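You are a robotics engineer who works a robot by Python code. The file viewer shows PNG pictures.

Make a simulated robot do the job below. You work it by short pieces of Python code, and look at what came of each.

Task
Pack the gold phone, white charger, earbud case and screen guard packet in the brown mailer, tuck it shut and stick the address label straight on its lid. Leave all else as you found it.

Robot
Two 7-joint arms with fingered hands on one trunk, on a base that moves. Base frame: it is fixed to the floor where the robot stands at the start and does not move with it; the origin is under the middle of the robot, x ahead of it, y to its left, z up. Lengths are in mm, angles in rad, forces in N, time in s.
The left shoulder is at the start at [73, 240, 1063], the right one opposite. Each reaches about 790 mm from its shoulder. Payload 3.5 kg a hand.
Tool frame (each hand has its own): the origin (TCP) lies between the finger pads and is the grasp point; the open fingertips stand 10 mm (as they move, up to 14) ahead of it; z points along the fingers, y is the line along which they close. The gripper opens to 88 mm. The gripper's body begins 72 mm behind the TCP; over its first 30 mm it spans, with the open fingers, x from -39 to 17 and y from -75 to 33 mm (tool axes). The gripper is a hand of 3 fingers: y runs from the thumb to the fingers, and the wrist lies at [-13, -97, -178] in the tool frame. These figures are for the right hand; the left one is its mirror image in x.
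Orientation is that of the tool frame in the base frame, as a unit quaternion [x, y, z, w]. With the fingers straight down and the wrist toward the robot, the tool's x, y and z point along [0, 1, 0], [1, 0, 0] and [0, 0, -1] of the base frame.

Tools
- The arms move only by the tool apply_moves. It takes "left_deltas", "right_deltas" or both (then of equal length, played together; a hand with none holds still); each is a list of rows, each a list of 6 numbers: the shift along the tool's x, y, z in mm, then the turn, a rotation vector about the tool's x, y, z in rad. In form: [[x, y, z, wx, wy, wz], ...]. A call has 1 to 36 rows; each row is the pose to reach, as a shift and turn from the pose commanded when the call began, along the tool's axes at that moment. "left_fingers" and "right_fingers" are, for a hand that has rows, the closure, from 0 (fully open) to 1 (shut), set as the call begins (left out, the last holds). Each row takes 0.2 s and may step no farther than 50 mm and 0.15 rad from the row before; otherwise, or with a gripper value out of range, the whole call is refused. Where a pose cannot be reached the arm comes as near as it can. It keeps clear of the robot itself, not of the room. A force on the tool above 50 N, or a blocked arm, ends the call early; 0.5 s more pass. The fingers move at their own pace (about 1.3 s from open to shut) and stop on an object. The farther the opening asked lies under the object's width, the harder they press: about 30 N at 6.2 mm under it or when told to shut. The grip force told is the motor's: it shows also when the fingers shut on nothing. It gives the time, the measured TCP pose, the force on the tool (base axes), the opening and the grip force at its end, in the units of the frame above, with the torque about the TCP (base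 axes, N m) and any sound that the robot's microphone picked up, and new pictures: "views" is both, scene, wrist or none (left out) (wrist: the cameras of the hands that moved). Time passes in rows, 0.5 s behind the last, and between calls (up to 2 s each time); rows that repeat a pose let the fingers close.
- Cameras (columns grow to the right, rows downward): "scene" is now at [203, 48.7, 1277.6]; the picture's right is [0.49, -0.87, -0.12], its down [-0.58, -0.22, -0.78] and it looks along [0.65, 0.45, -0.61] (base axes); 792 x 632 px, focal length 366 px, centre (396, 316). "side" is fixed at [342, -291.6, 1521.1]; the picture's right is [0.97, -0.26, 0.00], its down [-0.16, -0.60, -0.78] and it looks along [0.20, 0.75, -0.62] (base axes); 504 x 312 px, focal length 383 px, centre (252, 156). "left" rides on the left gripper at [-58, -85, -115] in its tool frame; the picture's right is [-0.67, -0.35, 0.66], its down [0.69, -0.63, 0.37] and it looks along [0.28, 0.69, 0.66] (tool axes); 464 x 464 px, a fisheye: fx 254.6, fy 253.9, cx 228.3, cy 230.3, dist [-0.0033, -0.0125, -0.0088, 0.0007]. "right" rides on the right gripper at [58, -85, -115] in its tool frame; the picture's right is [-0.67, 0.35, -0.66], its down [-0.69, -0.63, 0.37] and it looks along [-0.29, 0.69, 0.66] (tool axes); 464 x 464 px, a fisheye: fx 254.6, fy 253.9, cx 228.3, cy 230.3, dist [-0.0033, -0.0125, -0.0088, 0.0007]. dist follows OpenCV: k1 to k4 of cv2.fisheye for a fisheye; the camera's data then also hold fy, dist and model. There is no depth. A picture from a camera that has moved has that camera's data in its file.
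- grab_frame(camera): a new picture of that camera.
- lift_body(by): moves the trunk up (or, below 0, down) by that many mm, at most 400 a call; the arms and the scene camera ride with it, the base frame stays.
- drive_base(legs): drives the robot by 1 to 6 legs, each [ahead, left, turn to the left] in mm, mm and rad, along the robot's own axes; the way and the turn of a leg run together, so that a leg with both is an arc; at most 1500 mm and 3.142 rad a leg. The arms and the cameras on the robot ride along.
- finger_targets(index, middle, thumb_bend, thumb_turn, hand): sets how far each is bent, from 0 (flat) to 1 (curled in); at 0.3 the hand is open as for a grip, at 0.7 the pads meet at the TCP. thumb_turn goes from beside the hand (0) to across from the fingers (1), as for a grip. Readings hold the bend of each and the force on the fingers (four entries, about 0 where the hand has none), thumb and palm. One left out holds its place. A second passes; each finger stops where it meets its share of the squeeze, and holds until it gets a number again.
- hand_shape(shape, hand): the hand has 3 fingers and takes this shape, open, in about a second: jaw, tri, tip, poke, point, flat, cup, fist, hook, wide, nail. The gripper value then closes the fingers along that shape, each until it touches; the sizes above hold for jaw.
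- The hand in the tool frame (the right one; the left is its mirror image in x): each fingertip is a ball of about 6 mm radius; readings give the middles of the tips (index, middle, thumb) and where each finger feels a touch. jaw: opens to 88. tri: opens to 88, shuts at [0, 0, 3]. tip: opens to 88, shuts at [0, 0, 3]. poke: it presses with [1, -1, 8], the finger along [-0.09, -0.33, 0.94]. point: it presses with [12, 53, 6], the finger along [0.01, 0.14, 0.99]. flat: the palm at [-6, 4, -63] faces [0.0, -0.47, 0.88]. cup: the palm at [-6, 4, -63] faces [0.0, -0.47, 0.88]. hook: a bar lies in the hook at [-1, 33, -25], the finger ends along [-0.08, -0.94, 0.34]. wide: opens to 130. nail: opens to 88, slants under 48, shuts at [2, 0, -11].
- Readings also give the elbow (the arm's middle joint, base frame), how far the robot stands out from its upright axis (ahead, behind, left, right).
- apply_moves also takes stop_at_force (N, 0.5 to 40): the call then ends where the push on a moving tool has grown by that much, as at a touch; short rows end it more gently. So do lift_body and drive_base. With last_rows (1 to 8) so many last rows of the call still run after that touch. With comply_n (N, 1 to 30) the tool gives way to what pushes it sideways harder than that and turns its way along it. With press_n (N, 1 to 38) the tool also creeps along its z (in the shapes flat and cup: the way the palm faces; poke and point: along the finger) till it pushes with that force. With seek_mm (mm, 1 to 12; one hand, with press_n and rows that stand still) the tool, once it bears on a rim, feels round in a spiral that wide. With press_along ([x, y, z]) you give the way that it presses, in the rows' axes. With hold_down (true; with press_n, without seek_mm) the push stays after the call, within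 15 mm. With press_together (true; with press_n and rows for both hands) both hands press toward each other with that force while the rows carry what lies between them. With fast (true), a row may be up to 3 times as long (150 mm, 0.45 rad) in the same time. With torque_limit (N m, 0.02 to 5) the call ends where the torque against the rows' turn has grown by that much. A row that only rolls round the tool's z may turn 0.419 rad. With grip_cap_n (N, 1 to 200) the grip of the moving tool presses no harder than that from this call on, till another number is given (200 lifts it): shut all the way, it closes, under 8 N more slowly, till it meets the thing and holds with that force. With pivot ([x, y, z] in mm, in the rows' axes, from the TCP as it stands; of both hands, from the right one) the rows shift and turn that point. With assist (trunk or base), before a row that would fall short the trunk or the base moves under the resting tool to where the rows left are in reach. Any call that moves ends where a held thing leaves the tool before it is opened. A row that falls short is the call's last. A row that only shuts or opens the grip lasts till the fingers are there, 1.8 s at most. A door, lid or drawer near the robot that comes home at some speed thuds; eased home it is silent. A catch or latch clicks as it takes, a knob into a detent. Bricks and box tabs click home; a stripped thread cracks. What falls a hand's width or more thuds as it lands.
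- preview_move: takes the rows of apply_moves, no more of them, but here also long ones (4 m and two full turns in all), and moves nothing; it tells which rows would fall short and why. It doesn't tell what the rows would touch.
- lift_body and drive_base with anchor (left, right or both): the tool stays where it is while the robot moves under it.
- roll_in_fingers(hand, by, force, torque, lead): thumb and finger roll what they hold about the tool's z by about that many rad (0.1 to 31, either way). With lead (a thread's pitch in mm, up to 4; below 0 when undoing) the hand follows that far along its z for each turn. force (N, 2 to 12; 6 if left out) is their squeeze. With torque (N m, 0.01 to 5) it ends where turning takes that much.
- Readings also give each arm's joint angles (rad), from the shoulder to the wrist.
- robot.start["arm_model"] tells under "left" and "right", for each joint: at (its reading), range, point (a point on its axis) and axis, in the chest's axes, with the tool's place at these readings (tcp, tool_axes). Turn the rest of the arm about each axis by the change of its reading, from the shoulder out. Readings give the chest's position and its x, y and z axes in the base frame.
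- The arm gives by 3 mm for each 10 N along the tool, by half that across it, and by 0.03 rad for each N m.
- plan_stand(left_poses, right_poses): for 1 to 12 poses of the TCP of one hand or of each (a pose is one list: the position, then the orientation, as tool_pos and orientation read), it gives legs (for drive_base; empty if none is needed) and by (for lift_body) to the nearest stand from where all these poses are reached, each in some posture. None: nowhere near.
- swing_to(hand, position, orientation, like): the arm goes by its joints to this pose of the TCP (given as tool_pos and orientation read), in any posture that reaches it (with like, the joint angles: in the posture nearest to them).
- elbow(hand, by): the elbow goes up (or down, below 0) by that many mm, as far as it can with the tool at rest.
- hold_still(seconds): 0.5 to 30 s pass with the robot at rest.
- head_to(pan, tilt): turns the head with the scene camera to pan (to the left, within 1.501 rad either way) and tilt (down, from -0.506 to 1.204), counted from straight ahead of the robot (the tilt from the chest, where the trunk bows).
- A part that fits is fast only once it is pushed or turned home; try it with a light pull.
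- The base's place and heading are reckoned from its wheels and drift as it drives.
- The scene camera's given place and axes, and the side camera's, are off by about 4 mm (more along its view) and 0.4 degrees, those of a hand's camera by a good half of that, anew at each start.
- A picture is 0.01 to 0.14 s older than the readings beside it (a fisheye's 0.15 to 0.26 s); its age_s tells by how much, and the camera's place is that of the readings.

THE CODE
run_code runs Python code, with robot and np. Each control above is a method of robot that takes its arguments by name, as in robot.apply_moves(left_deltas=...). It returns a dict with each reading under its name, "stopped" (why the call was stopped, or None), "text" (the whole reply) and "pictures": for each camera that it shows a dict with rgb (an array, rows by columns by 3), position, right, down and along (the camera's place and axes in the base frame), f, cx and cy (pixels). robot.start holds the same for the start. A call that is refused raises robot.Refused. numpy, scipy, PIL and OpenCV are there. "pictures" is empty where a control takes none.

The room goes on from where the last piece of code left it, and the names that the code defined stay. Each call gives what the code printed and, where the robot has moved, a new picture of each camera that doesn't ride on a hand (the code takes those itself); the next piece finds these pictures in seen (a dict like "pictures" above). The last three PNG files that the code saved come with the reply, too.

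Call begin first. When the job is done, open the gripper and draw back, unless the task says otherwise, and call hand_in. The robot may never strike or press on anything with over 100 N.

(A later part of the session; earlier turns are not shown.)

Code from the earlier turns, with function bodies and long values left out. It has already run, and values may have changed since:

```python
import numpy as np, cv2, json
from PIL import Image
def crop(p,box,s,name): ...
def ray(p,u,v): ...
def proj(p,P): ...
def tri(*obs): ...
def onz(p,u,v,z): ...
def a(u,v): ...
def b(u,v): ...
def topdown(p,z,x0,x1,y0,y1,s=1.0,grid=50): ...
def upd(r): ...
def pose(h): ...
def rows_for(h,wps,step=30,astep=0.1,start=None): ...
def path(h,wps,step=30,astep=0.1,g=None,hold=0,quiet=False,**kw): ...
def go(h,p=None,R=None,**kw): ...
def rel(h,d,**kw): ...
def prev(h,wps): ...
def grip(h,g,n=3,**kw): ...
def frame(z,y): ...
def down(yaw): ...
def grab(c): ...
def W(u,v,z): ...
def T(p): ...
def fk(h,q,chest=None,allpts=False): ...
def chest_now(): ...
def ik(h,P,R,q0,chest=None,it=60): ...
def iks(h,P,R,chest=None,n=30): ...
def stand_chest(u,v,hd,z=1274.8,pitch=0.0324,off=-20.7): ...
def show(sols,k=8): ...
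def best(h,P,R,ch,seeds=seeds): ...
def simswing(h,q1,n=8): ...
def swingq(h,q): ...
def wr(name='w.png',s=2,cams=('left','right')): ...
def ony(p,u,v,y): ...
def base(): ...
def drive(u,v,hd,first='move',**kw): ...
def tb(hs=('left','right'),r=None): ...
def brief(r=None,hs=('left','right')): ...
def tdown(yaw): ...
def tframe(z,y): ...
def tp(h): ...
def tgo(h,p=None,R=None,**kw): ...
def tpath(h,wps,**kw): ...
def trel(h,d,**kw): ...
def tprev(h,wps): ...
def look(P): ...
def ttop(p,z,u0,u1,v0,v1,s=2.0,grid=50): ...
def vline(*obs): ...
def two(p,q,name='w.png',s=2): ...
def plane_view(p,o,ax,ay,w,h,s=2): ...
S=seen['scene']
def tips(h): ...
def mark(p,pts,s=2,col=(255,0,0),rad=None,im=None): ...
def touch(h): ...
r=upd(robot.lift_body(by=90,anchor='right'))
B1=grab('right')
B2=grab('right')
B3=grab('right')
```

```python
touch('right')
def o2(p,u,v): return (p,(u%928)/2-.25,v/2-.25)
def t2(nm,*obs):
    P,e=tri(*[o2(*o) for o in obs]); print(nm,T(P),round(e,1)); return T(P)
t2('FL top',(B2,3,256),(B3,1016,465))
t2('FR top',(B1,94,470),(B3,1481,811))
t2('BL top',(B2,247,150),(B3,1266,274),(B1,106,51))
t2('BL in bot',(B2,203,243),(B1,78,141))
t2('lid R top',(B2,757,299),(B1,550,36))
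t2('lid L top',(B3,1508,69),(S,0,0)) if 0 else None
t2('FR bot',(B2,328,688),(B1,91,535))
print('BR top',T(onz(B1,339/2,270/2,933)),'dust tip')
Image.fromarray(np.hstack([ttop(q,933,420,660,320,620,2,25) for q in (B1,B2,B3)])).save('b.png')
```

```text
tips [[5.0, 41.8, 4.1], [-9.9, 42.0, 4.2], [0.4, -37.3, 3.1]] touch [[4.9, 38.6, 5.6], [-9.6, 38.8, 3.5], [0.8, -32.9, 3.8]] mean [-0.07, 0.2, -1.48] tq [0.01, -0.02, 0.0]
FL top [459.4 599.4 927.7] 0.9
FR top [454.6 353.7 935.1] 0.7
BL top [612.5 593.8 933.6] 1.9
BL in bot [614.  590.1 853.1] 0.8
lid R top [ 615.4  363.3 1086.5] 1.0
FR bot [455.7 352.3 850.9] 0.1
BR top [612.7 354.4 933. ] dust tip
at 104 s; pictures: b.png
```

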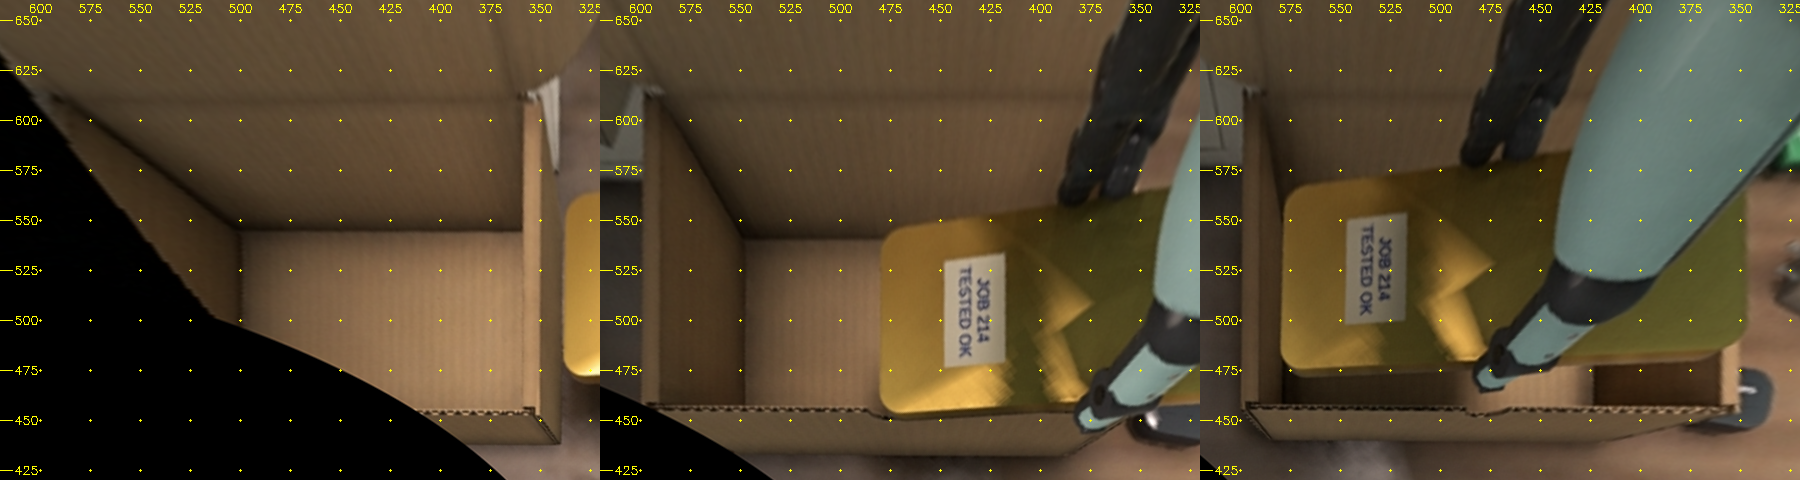

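```python
tpath('right',[((538,475,975),tdown(0)),((540,475,890),None)],step=12,hold=1); touch('right')
r=trel('right',(0,0,-32),step=2,stop_at_force=3); touch('right')
Pd=grab('right'); Image.fromarray(mark(Pd,tips('right'),rad=6)).save('a.png')
```

```text
R T [526.3 481.5 978.6] y [1.0, -0.0, -0.0] z [-0.0, -0.0, -1.0] F [-0.1  0.5  0. ] w 40.0 gf 0.1 ff [0.1, 0.0, 0.0, 0.0, 0.0, 0.1] elb [ 332.3  211.  1082.3] q [0.65, 0.08, -0.57, 1.51, 0.54, -2.08, 1.82]
  stopped: stopped in row 6 (right hand): the held thing left the tool; the commanded pose is now the measured one ['stopped in row 6 (right hand): the held thing left the tool; the commanded pose is now the measured one']
   tips [[4.9, 26.9, 3.4], [-9.4, 27.8, 3.3], [0.0, -26.7, 2.1]] touch None mean None tq [0.0, -0.04, 0.02]
R T [526.3 482.6 947. ] y [1.0, -0.0, -0.0] z [-0.0, -0.0, -1.0] F [-0.4 -0.1 -0.7] w 42.5 gf 0.1 ff [0.0, 0.0, 0.0, 0.0, 0.1, 0.0] elb [ 333.   198.9 1077.9] q [0.64, 0.1, -0.62, 1.44, 0.5, -1.96, 1.82]
   tips [[4.9, 26.9, 3.4], [-9.4, 27.8, 3.3], [0.1, -27.5, 1.7]] touch None mean None tq [-0.02, 0.0, 0.01]
at 109 s; pictures: scene, side, a.png
```

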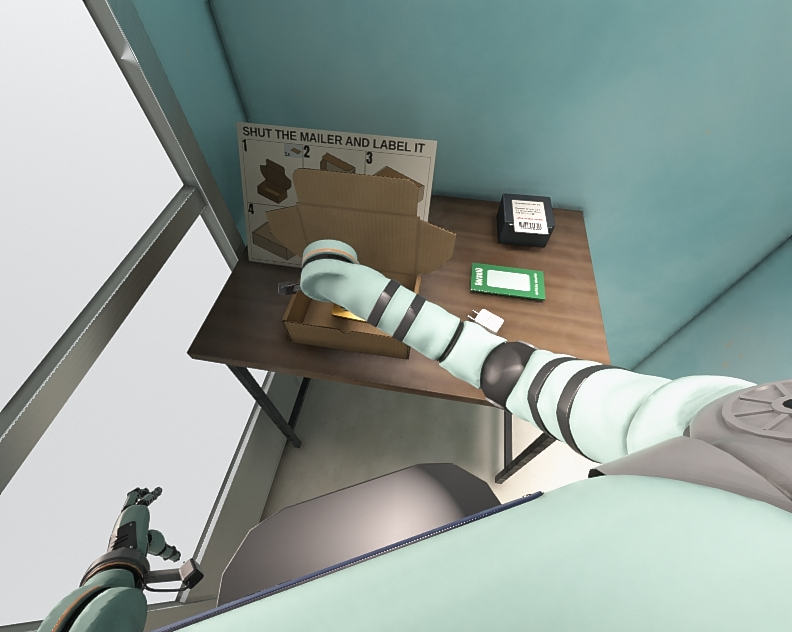

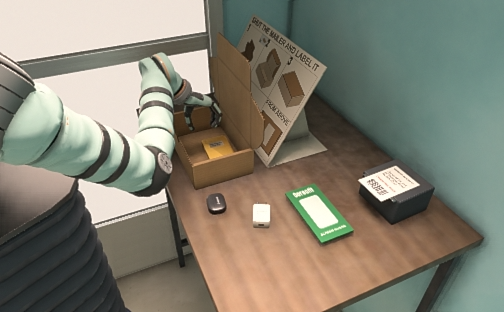

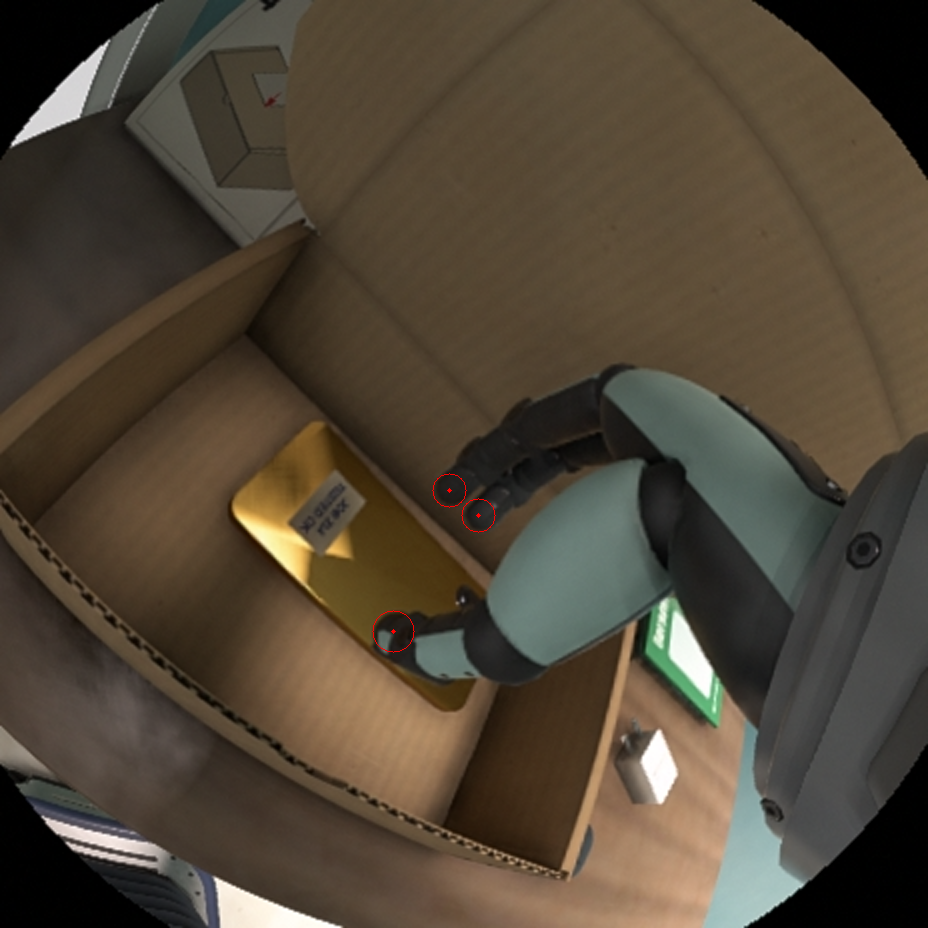

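```python
tgo('right',(510,420,980),tdown(0),step=20,g=0.0,hold=2); C1=grab('right')
Image.fromarray(np.hstack([ttop(q,862,430,640,330,620,3,25) for q in (Pd,C1)])).save('b.png')
tgo('right',(490,250,965),tdown(0),step=25,hold=2); C2=grab('right')
tgo('right',(520,170,945),tdown(-0.3),step=25,hold=2); C3=grab('right')
two(C2,C3)
Image.fromarray(np.hstack([ttop(q,875,430,640,130,340,4,25) for q in (C2,C3)])).save('a.png')
```

```text
R T [509.7 418.9 979.2] y [1.0, -0.0, -0.0] z [-0.0, -0.0, -1.0] F [ 0.   0.3 -0.1] w 87.0 gf 0.1 ff [0.0, 0.0, 0.0, 0.1, 0.0, 0.1] elb [ 325.6  150.2 1058.1] q [0.5, 0.22, -0.57, 1.78, 0.65, -2.21, 1.87]
R T [489.2 251.  964.3] y [1.0, -0.0, -0.0] z [-0.0, 0.0, -1.0] F [ 0.4  0.3 -1.5] w 87.3 gf 0.1 ff [0.0, 0.1, 0.0, 0.0, 0.0, 0.0] elb [ 281.6  -13.7 1061.9] q [0.12, 0.62, -0.43, 2.21, 0.74, -2.04, 1.76]
R T [521.9 170.1 945. ] y [0.96, -0.3, 0.0] z [0.0, 0.0, -1.0] F [-1.1 -0.3 -0.4] w 87.3 gf 0.0 ff [0.0, 0.0, 0.0, 0.0, 0.0, 0.1] elb [ 259.7  -46.9 1070.8] q [0.01, 0.69, -0.28, 2.13, 0.71, -1.99, 1.88]
at 115 s; pictures: scene, side, b.png, w.png, a.png
```

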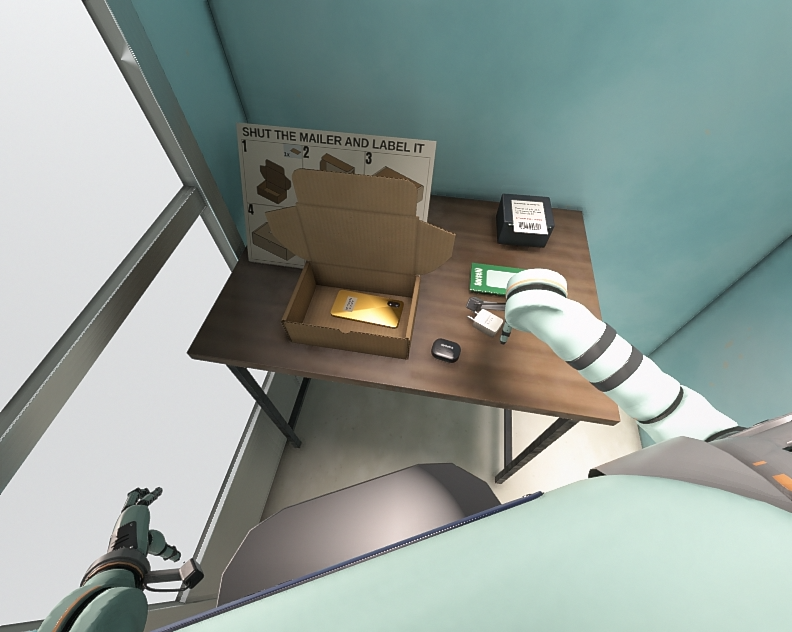

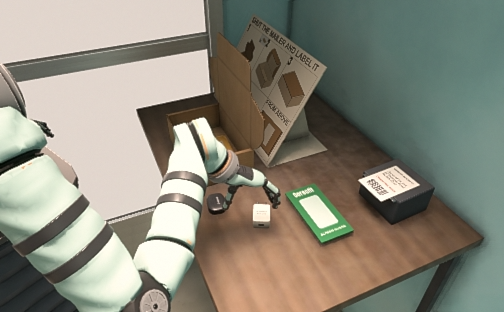

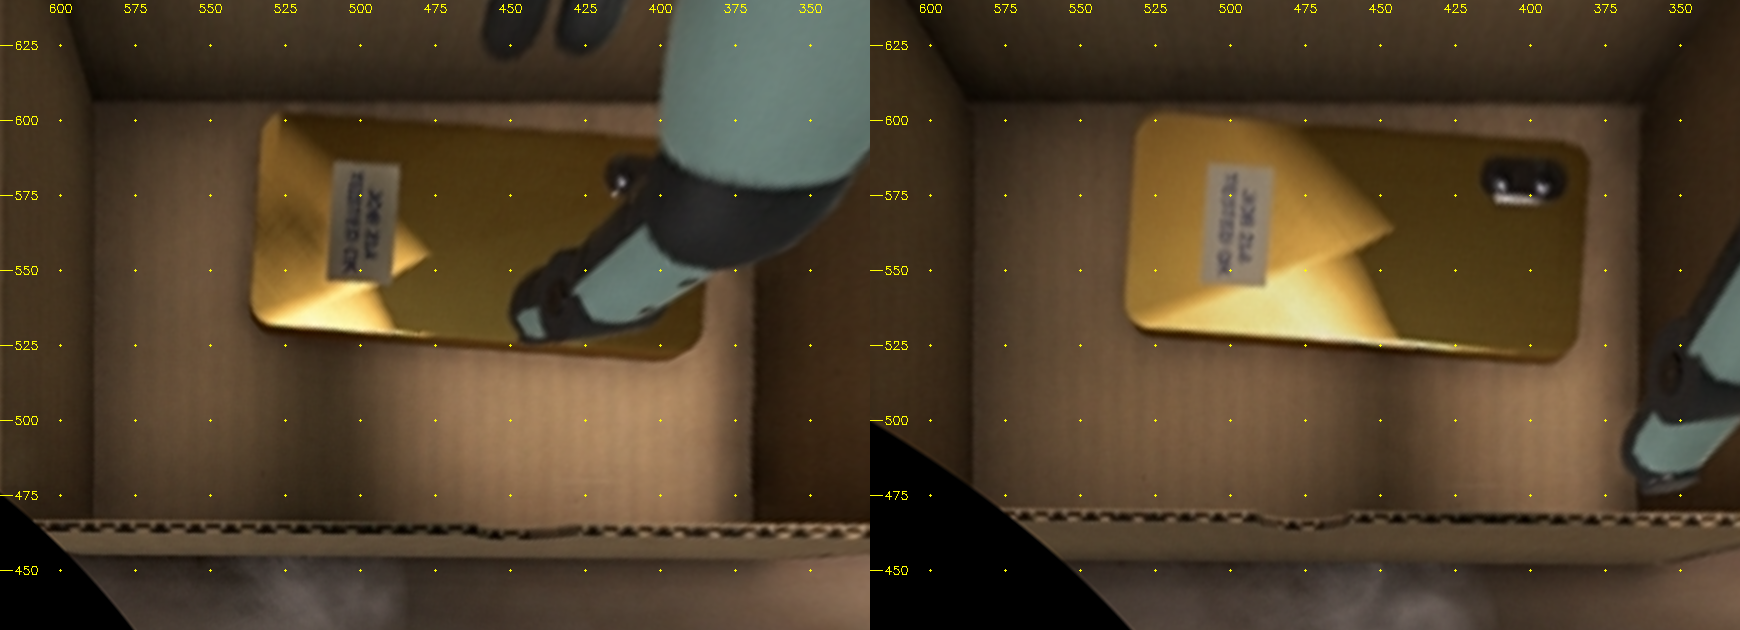

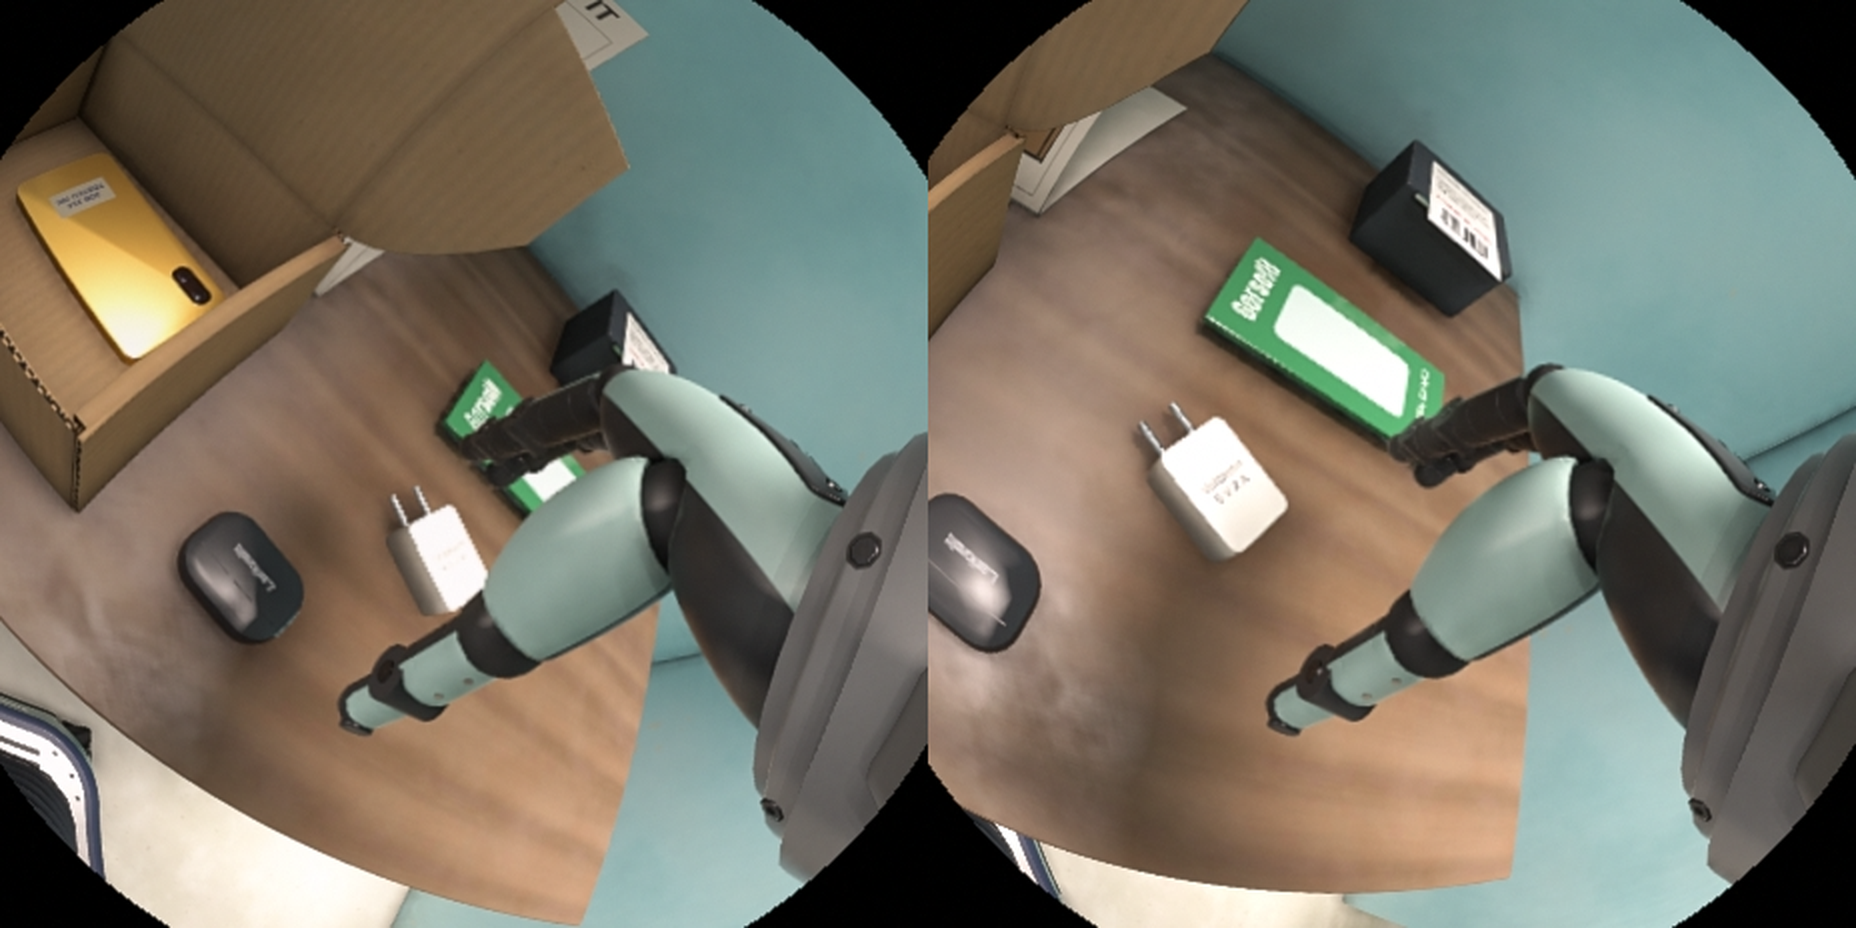

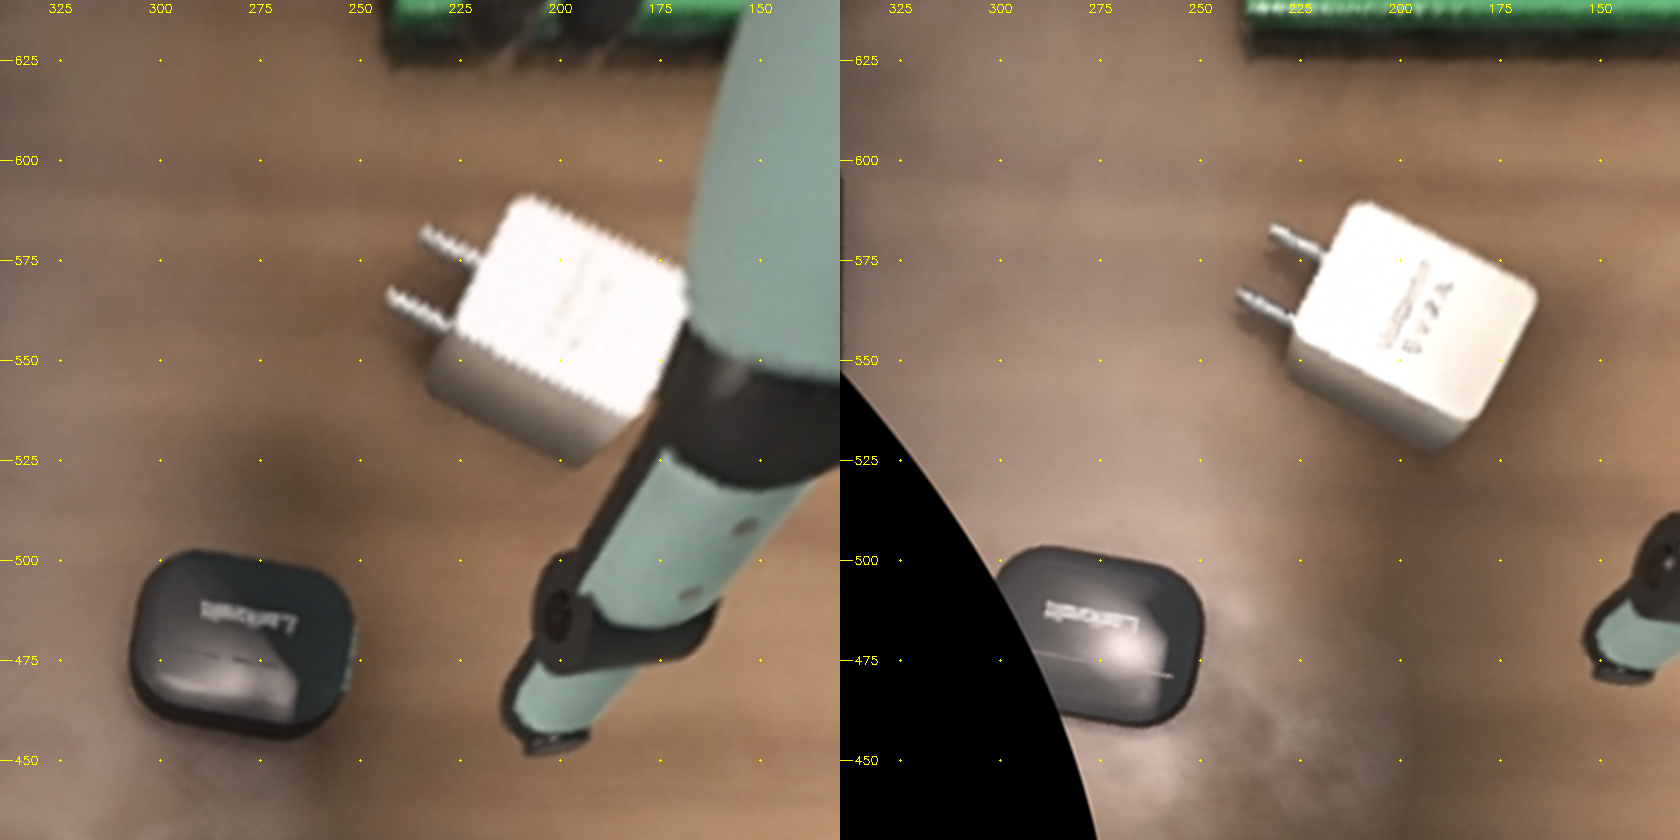

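```python
YC=np.radians(-27)
tpath('right',[((563,197,915),tdown(YC)),((563,197,890),None)],step=20,g=0.25,hold=2)
Pd=grab('right'); Image.fromarray(np.hstack([mark(Pd,tips('right'),rad=6,s=720/464),ttop(Pd,875,470,650,110,290,4,25)])).save('a.png'); print(tips('right'))
tprev('right',[((563,197,864),None),((520,250,975),tdown(0)),((505,420,975),None),((505,420,930),tframe([-0.21,0,-1],[1,0,0])),((503,420,872),None)])
```

```text
R T [562.  196.4 889.7] y [0.89, -0.45, 0.0] z [-0.0, -0.0, -1.0] F [-0.6 -1.   0.5] w 68.9 gf 20.0 ff [0.1, 0.0, 0.1, 0.1, 0.0, 0.0] elb [ 288.     6.3 1055.3] q [0.17, 0.56, -0.38, 1.79, 0.56, -1.92, 1.98]
[[601.  182.3 884.7]
 [591.5 171.4 885.6]
 [529.6 213.3 886.9]]
every row is in reach
right fingertips at the last pose, as now bent (base frame): [[468.0, 507.0, 859.0], [467.0, 493.0, 862.0], [393.0, 491.0, 877.0]]
at 117 s; pictures: scene, side, a.png
```

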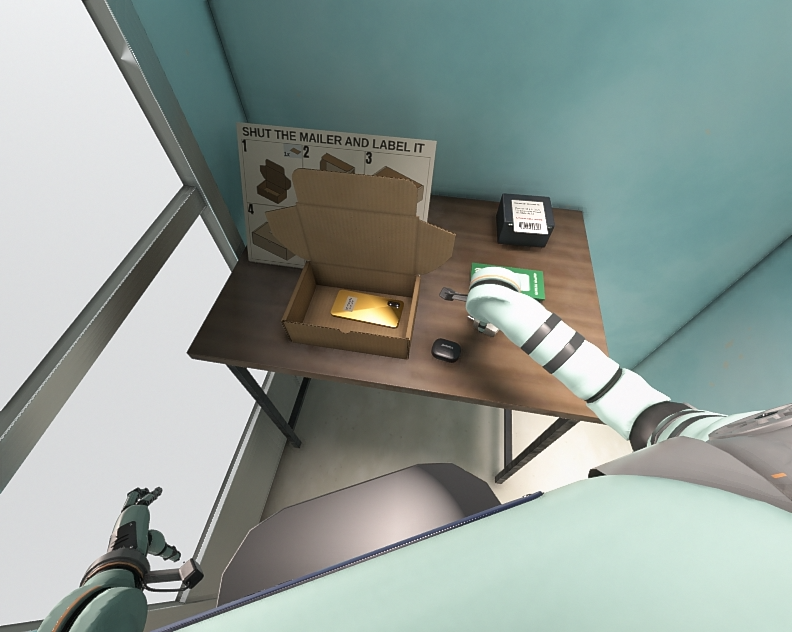

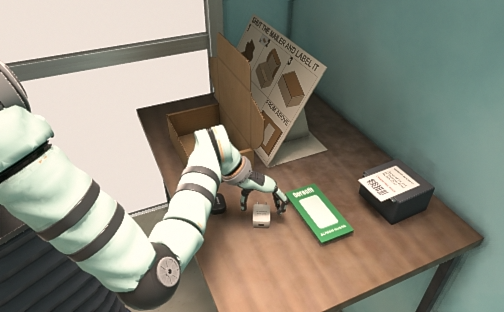

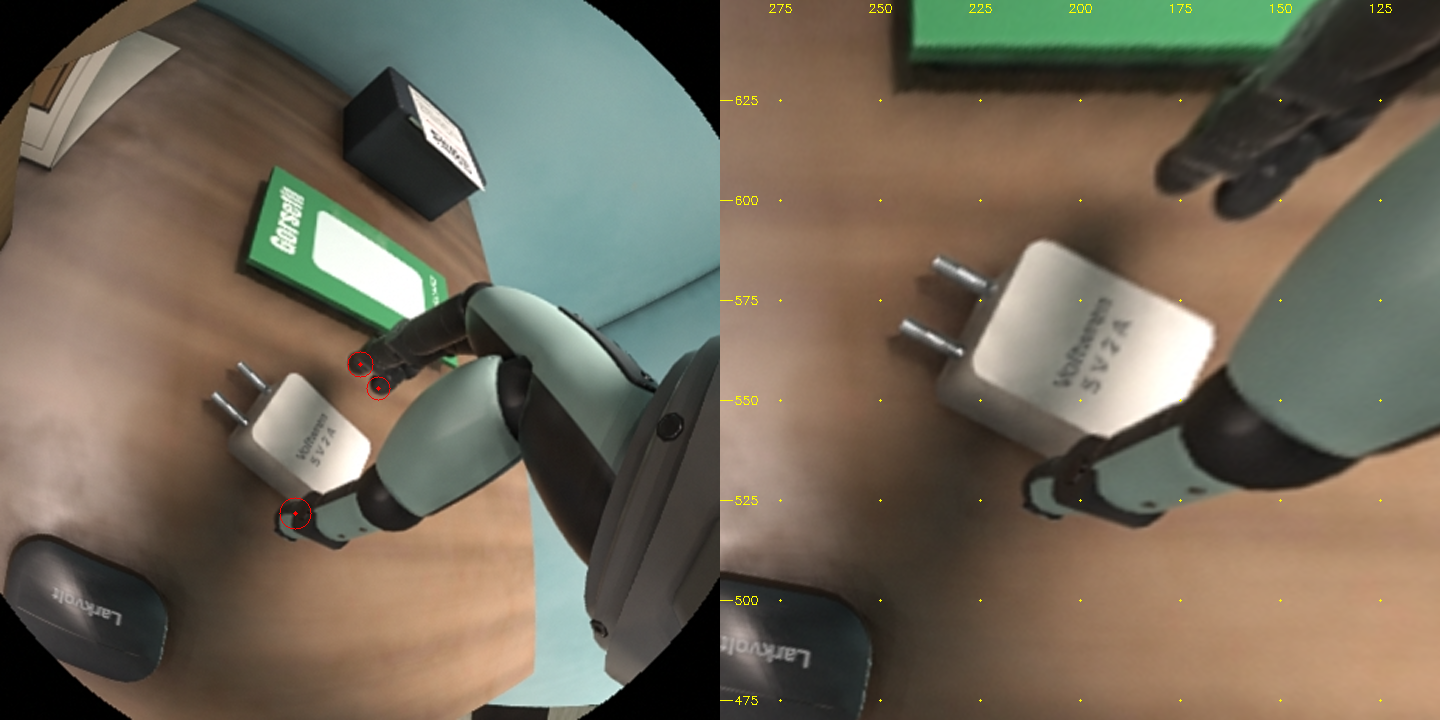

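```python
def tilted(yaw,t):
    y=np.array([np.cos(yaw),np.sin(yaw),0]); return tframe(np.array([0,0,-np.cos(t)])+y*np.sin(t),y)
tgo('right',(562,198,864),tilted(YC,-0.08),step=6,hold=1); touch('right')
r=grip('right',0.8,n=7,grip_cap_n=15); touch('right')
r=trel('right',(0,0,25),step=6,hold=3); touch('right')
Pd=grab('right'); Image.fromarray(mark(Pd,tips('right'),rad=6)).save('a.png')
```

```text
R T [562.9 198.8 864.6] y [0.89, -0.45, -0.08] z [-0.07, 0.04, -1.0] F [-0.5  0.6  0.3] w 67.4 gf 0.0 ff [0.0, 0.0, 0.0, 0.0, 0.1, 0.0] elb [ 290.8   12.7 1059.6] q [0.18, 0.55, -0.37, 1.7, 0.6, -1.83, 1.94]
   tips [[4.8, 38.0, 4.0], [-8.8, 38.8, 3.2], [-0.2, -38.9, 3.1]] touch None mean None tq [0.0, 0.0, -0.01]
R T [562.9 198.7 864.7] y [0.89, -0.45, -0.08] z [-0.07, 0.04, -1.0] F [-0.2 -0.1 -0.8] w 30.0 gf 14.8 ff [9.4, 5.8, 0.1, 0.0, 15.1, 0.1] elb [ 287.    13.3 1055.3] q [0.18, 0.55, -0.37, 1.7, 0.6, -1.83, 1.94]
   tips [[4.7, 20.0, 2.8], [-10.2, 18.7, 4.1], [1.0, -26.2, 2.2]] touch [[4.2, 16.6, 3.7], [-11.1, 16.6, 3.3], [-1.0, -22.1, 1.5]] mean [-0.07, 0.02, 0.18] tq [-0.03, 0.01, -0.03]
R T [561.9 197.1 890.3] y [0.89, -0.45, -0.08] z [-0.07, 0.04, -1.0] F [0.1 0.4 0.4] w 29.6 gf 15.2 ff [9.3, 6.1, 0.1, 0.1, 15.3, 0.1] elb [ 289.6    9.9 1057.9] q [0.18, 0.56, -0.33, 1.77, 0.66, -1.94, 1.96]
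   tips [[4.7, 20.0, 2.8], [-10.0, 20.4, 4.5], [0.3, -26.2, 2.4]] touch [[4.2, 16.9, 3.8], [-9.8, 15.9, 4.5], [-0.2, -22.9, 2.9]] mean [0.19, -0.21, -0.15] tq [-0.01, -0.01, -0.01]
at 123 s; pictures: scene, side, a.png
```

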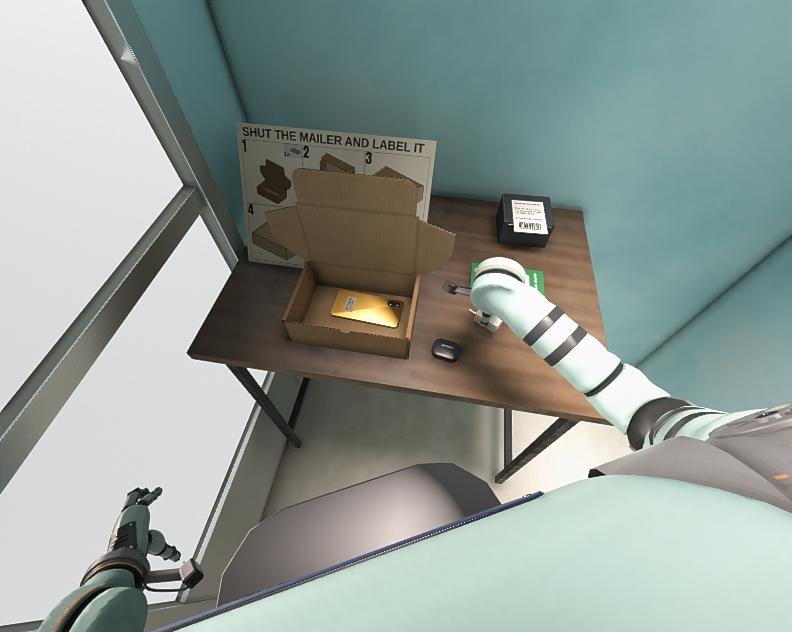

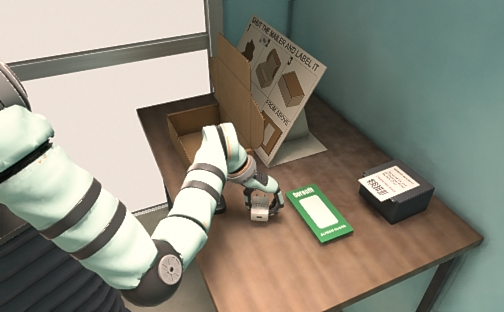

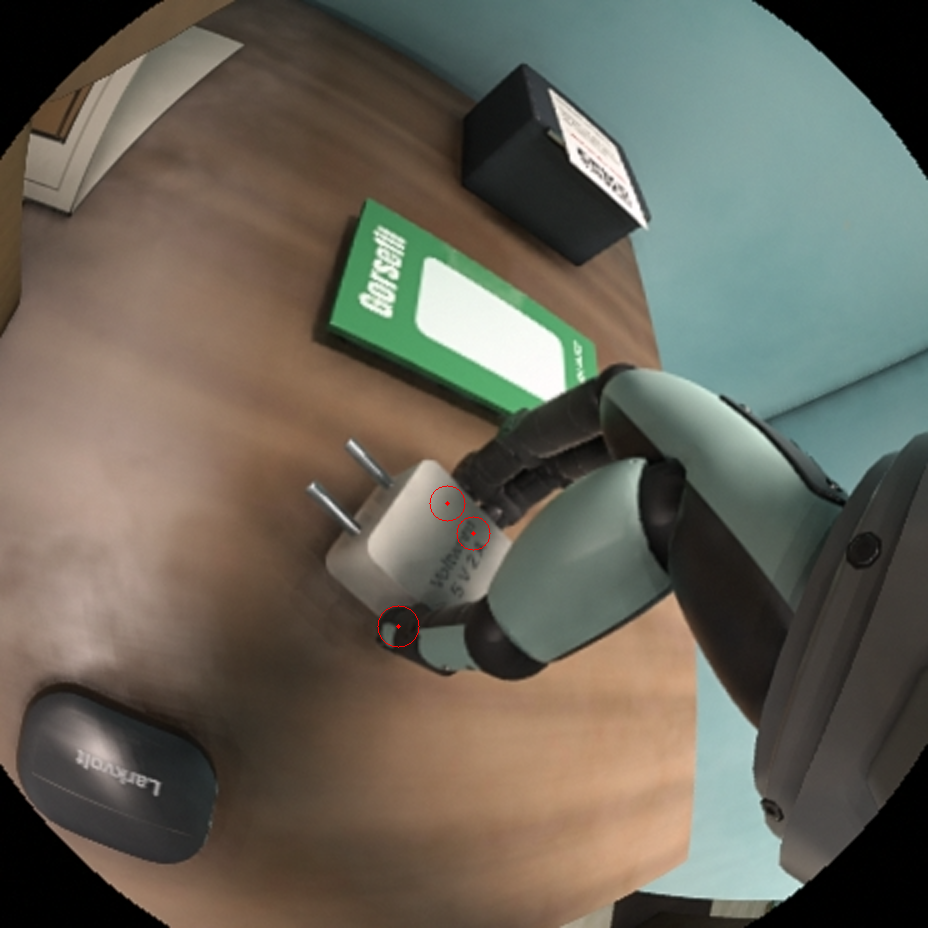

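```python
r=tpath('right',[((540,210,965),tilted(-0.2,-0.05)),((505,270,968),tilted(0,-0.05)),((510,418,968),tilted(0,-0.1))],step=22,astep=0.08)
assert not r['stopped']
r=tpath('right',[((508,418,925),tilted(0,-0.21)),((506,418,895),None)],step=10,astep=0.05,stop_at_force=3); touch('right')
Pd=grab('right'); Image.fromarray(mark(Pd,tips('right'),rad=6)).save('a.png')
```

```text
R T [512.  418.8 967.3] y [0.99, 0.0, -0.1] z [-0.1, -0.0, -0.99] F [ 0.8 -0.   0.4] w 30.0 gf 15.4 ff [9.1, 6.6, 0.0, 0.0, 15.9, 0.0] elb [ 335.   151.1 1063.8] q [0.53, 0.24, -0.56, 1.72, 0.77, -2.2, 1.87]
R T [505.8 417.8 895.5] y [0.98, -0.0, -0.2] z [-0.2, -0.0, -0.98] F [-0.2 -0.3 -0.7] w 30.0 gf 15.4 ff [9.5, 6.2, 0.1, 0.0, 15.6, 0.0] elb [ 333.7  145.5 1065.7] q [0.52, 0.26, -0.63, 1.52, 0.73, -1.93, 1.8]
   tips [[3.8, 19.0, 3.3], [-9.9, 18.9, 3.2], [0.3, -26.2, 2.4]] touch [[4.1, 15.8, 2.9], [-8.5, 16.1, 3.3], [-0.1, -22.5, 1.7]] mean None tq [0.01, 0.0, -0.01]
at 130 s; pictures: scene, side, a.png
```

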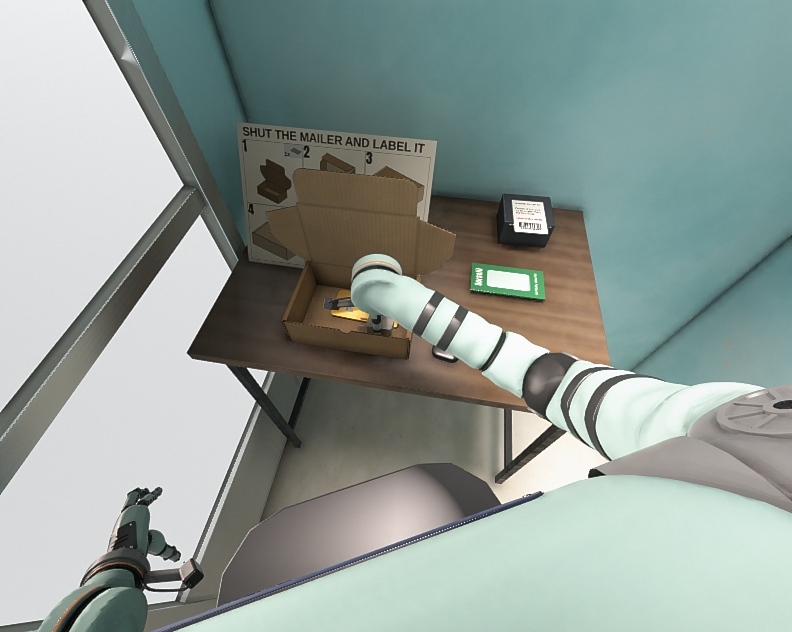

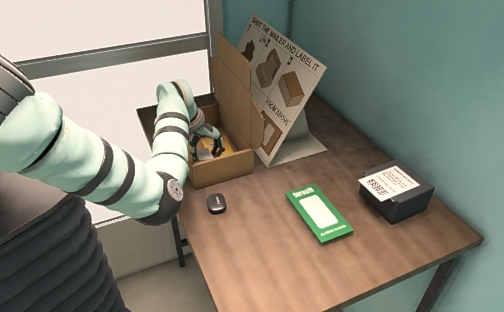

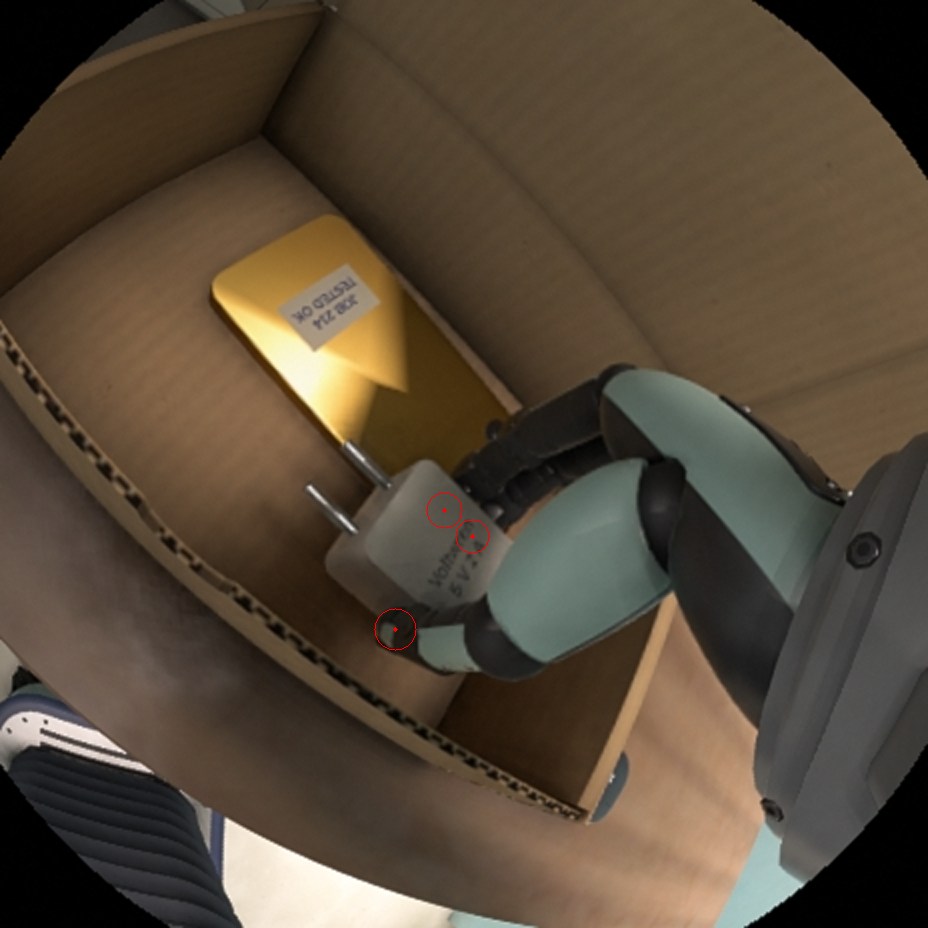

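```python
r=tpath('right',[((501,418,886),None),((500,418,864),None)],step=2,stop_at_force=2.0); touch('right')
Pd=grab('right'); Image.fromarray(mark(Pd,tips('right'),rad=6)).save('a.png')
```

```text
R T [500.2 419.5 874.1] y [0.98, -0.0, -0.2] z [-0.2, -0.0, -0.98] F [-1.3 -0.3  0.5] w 30.1 gf 15.0 ff [9.3, 8.0, 0.0, 0.0, 15.9, 0.1] elb [ 329.5  142.2 1062.2] q [0.5, 0.26, -0.67, 1.48, 0.68, -1.85, 1.79]
  stopped: stopped in row 15 (right hand): the force on the tool changed by as much as was asked; the commanded pose now lies on the row's line, as far along as the tool got ["stopped in row 15 (right hand): the force on the tool changed by as much as was asked; the commanded pose now lies on the row's line, as far along as the tool got"]
   tips [[3.8, 19.0, 3.3], [-9.9, 18.9, 3.2], [0.3, -26.2, 2.4]] touch [[3.4, 15.8, 3.5], [-10.3, 17.2, 3.6], [-0.5, -22.8, 1.9]] mean None tq [0.02, -0.03, 0.0]
at 133 s; pictures: scene, side, a.png
```

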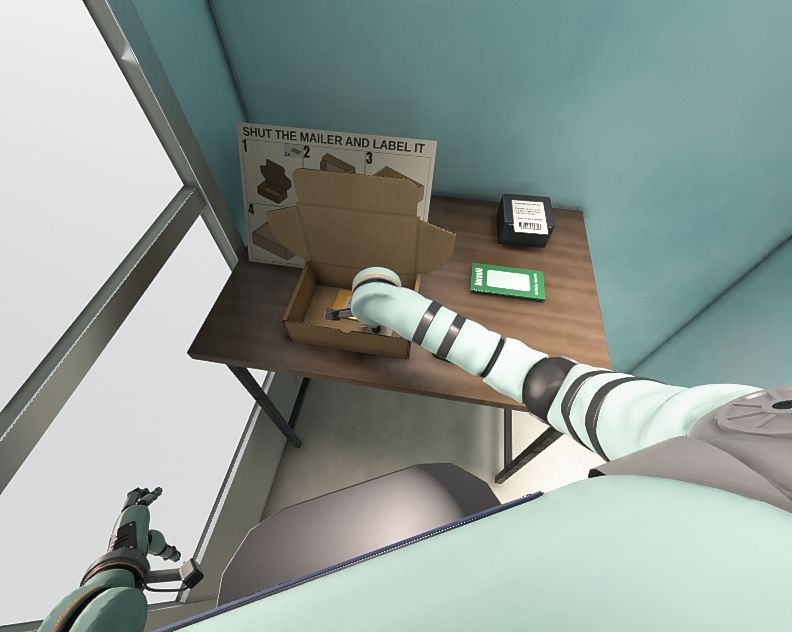

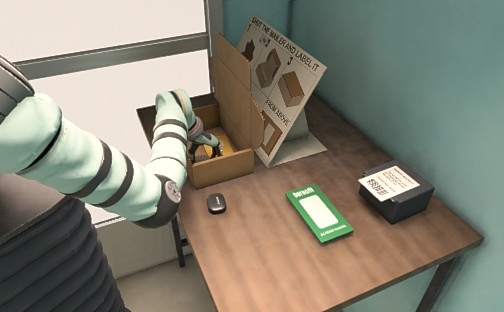

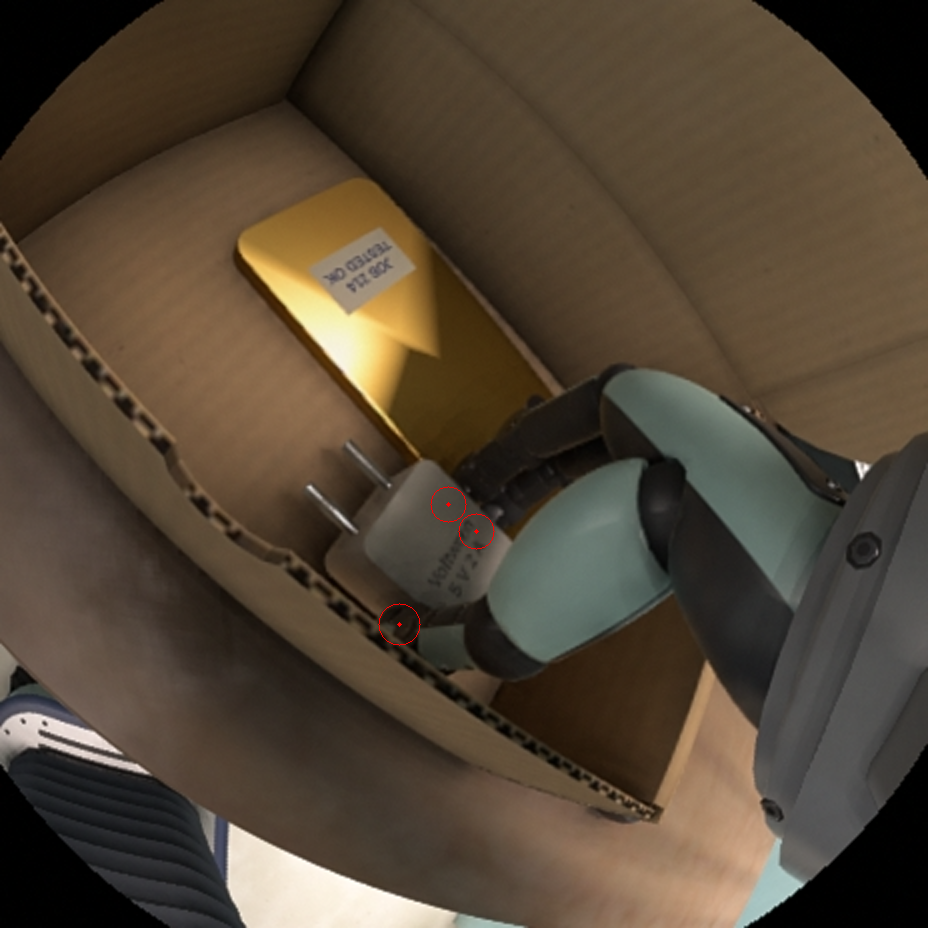

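```python
r=grip('right',0.45,n=4); touch('right')
r=tpath('right',[((505,418,905),None),((512,418,968),tilted(0,-0.05))],step=10,astep=0.05,hold=1)
Pd=grab('right')
YE=np.radians(-9)
r=tpath('right',[((490,280,965),tilted(YE,-0.05)),((481,279,895),tilted(YE,-0.06))],step=22,g=0.2,hold=2)
Pe=grab('right'); two(Pd,Pe); Image.fromarray(ttop(Pe,868,400,580,190,370,4,25)).save('a.png'); print(tips('right'))
```

```text
R T [499.7 419.6 872.8] y [0.98, -0.0, -0.2] z [-0.2, -0.0, -0.98] F [ 0.1 -0.   3.1] w 49.7 gf 0.1 ff [0.1, 2.4, 0.0, 0.1, 0.1, 0.1] elb [ 328.2  141.9 1058.9] q [0.5, 0.26, -0.67, 1.48, 0.68, -1.86, 1.79]
   tips [[4.6, 29.1, 2.4], [-8.7, 31.6, 3.7], [0.1, -30.8, 3.1]] touch [None, [-8.4, 39.9, 4.4], None] mean [-1.01, -0.29, 1.99] tq [-0.01, -0.06, -0.02]
R T [513. 417. 967.] y [1.0, -0.0, -0.05] z [-0.05, 0.0, -1.0] F [-0.5 -0.6  0.3] w 49.2 gf 0.1 ff [0.0, 0.0, 0.1, 0.0, 0.0, 0.1] elb [ 330.7  149.1 1064. ] q [0.51, 0.24, -0.57, 1.74, 0.7, -2.16, 1.86]
R T [480.1 277.7 895. ] y [0.99, -0.16, -0.06] z [-0.06, 0.01, -1.0] F [ 0.   0.  -0.1] w 71.6 gf 0.1 ff [0.1, 0.1, 0.0, 0.0, 0.0, 0.0] elb [ 272.4   20.3 1043.7] q [0.14, 0.5, -0.56, 1.98, 0.58, -1.99, 1.92]
[[521.2 275.7 888.9]
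 [519.  262.1 889.5]
 [439.1 284.8 894.1]]
at 141 s; pictures: scene, side, w.png, a.png
```

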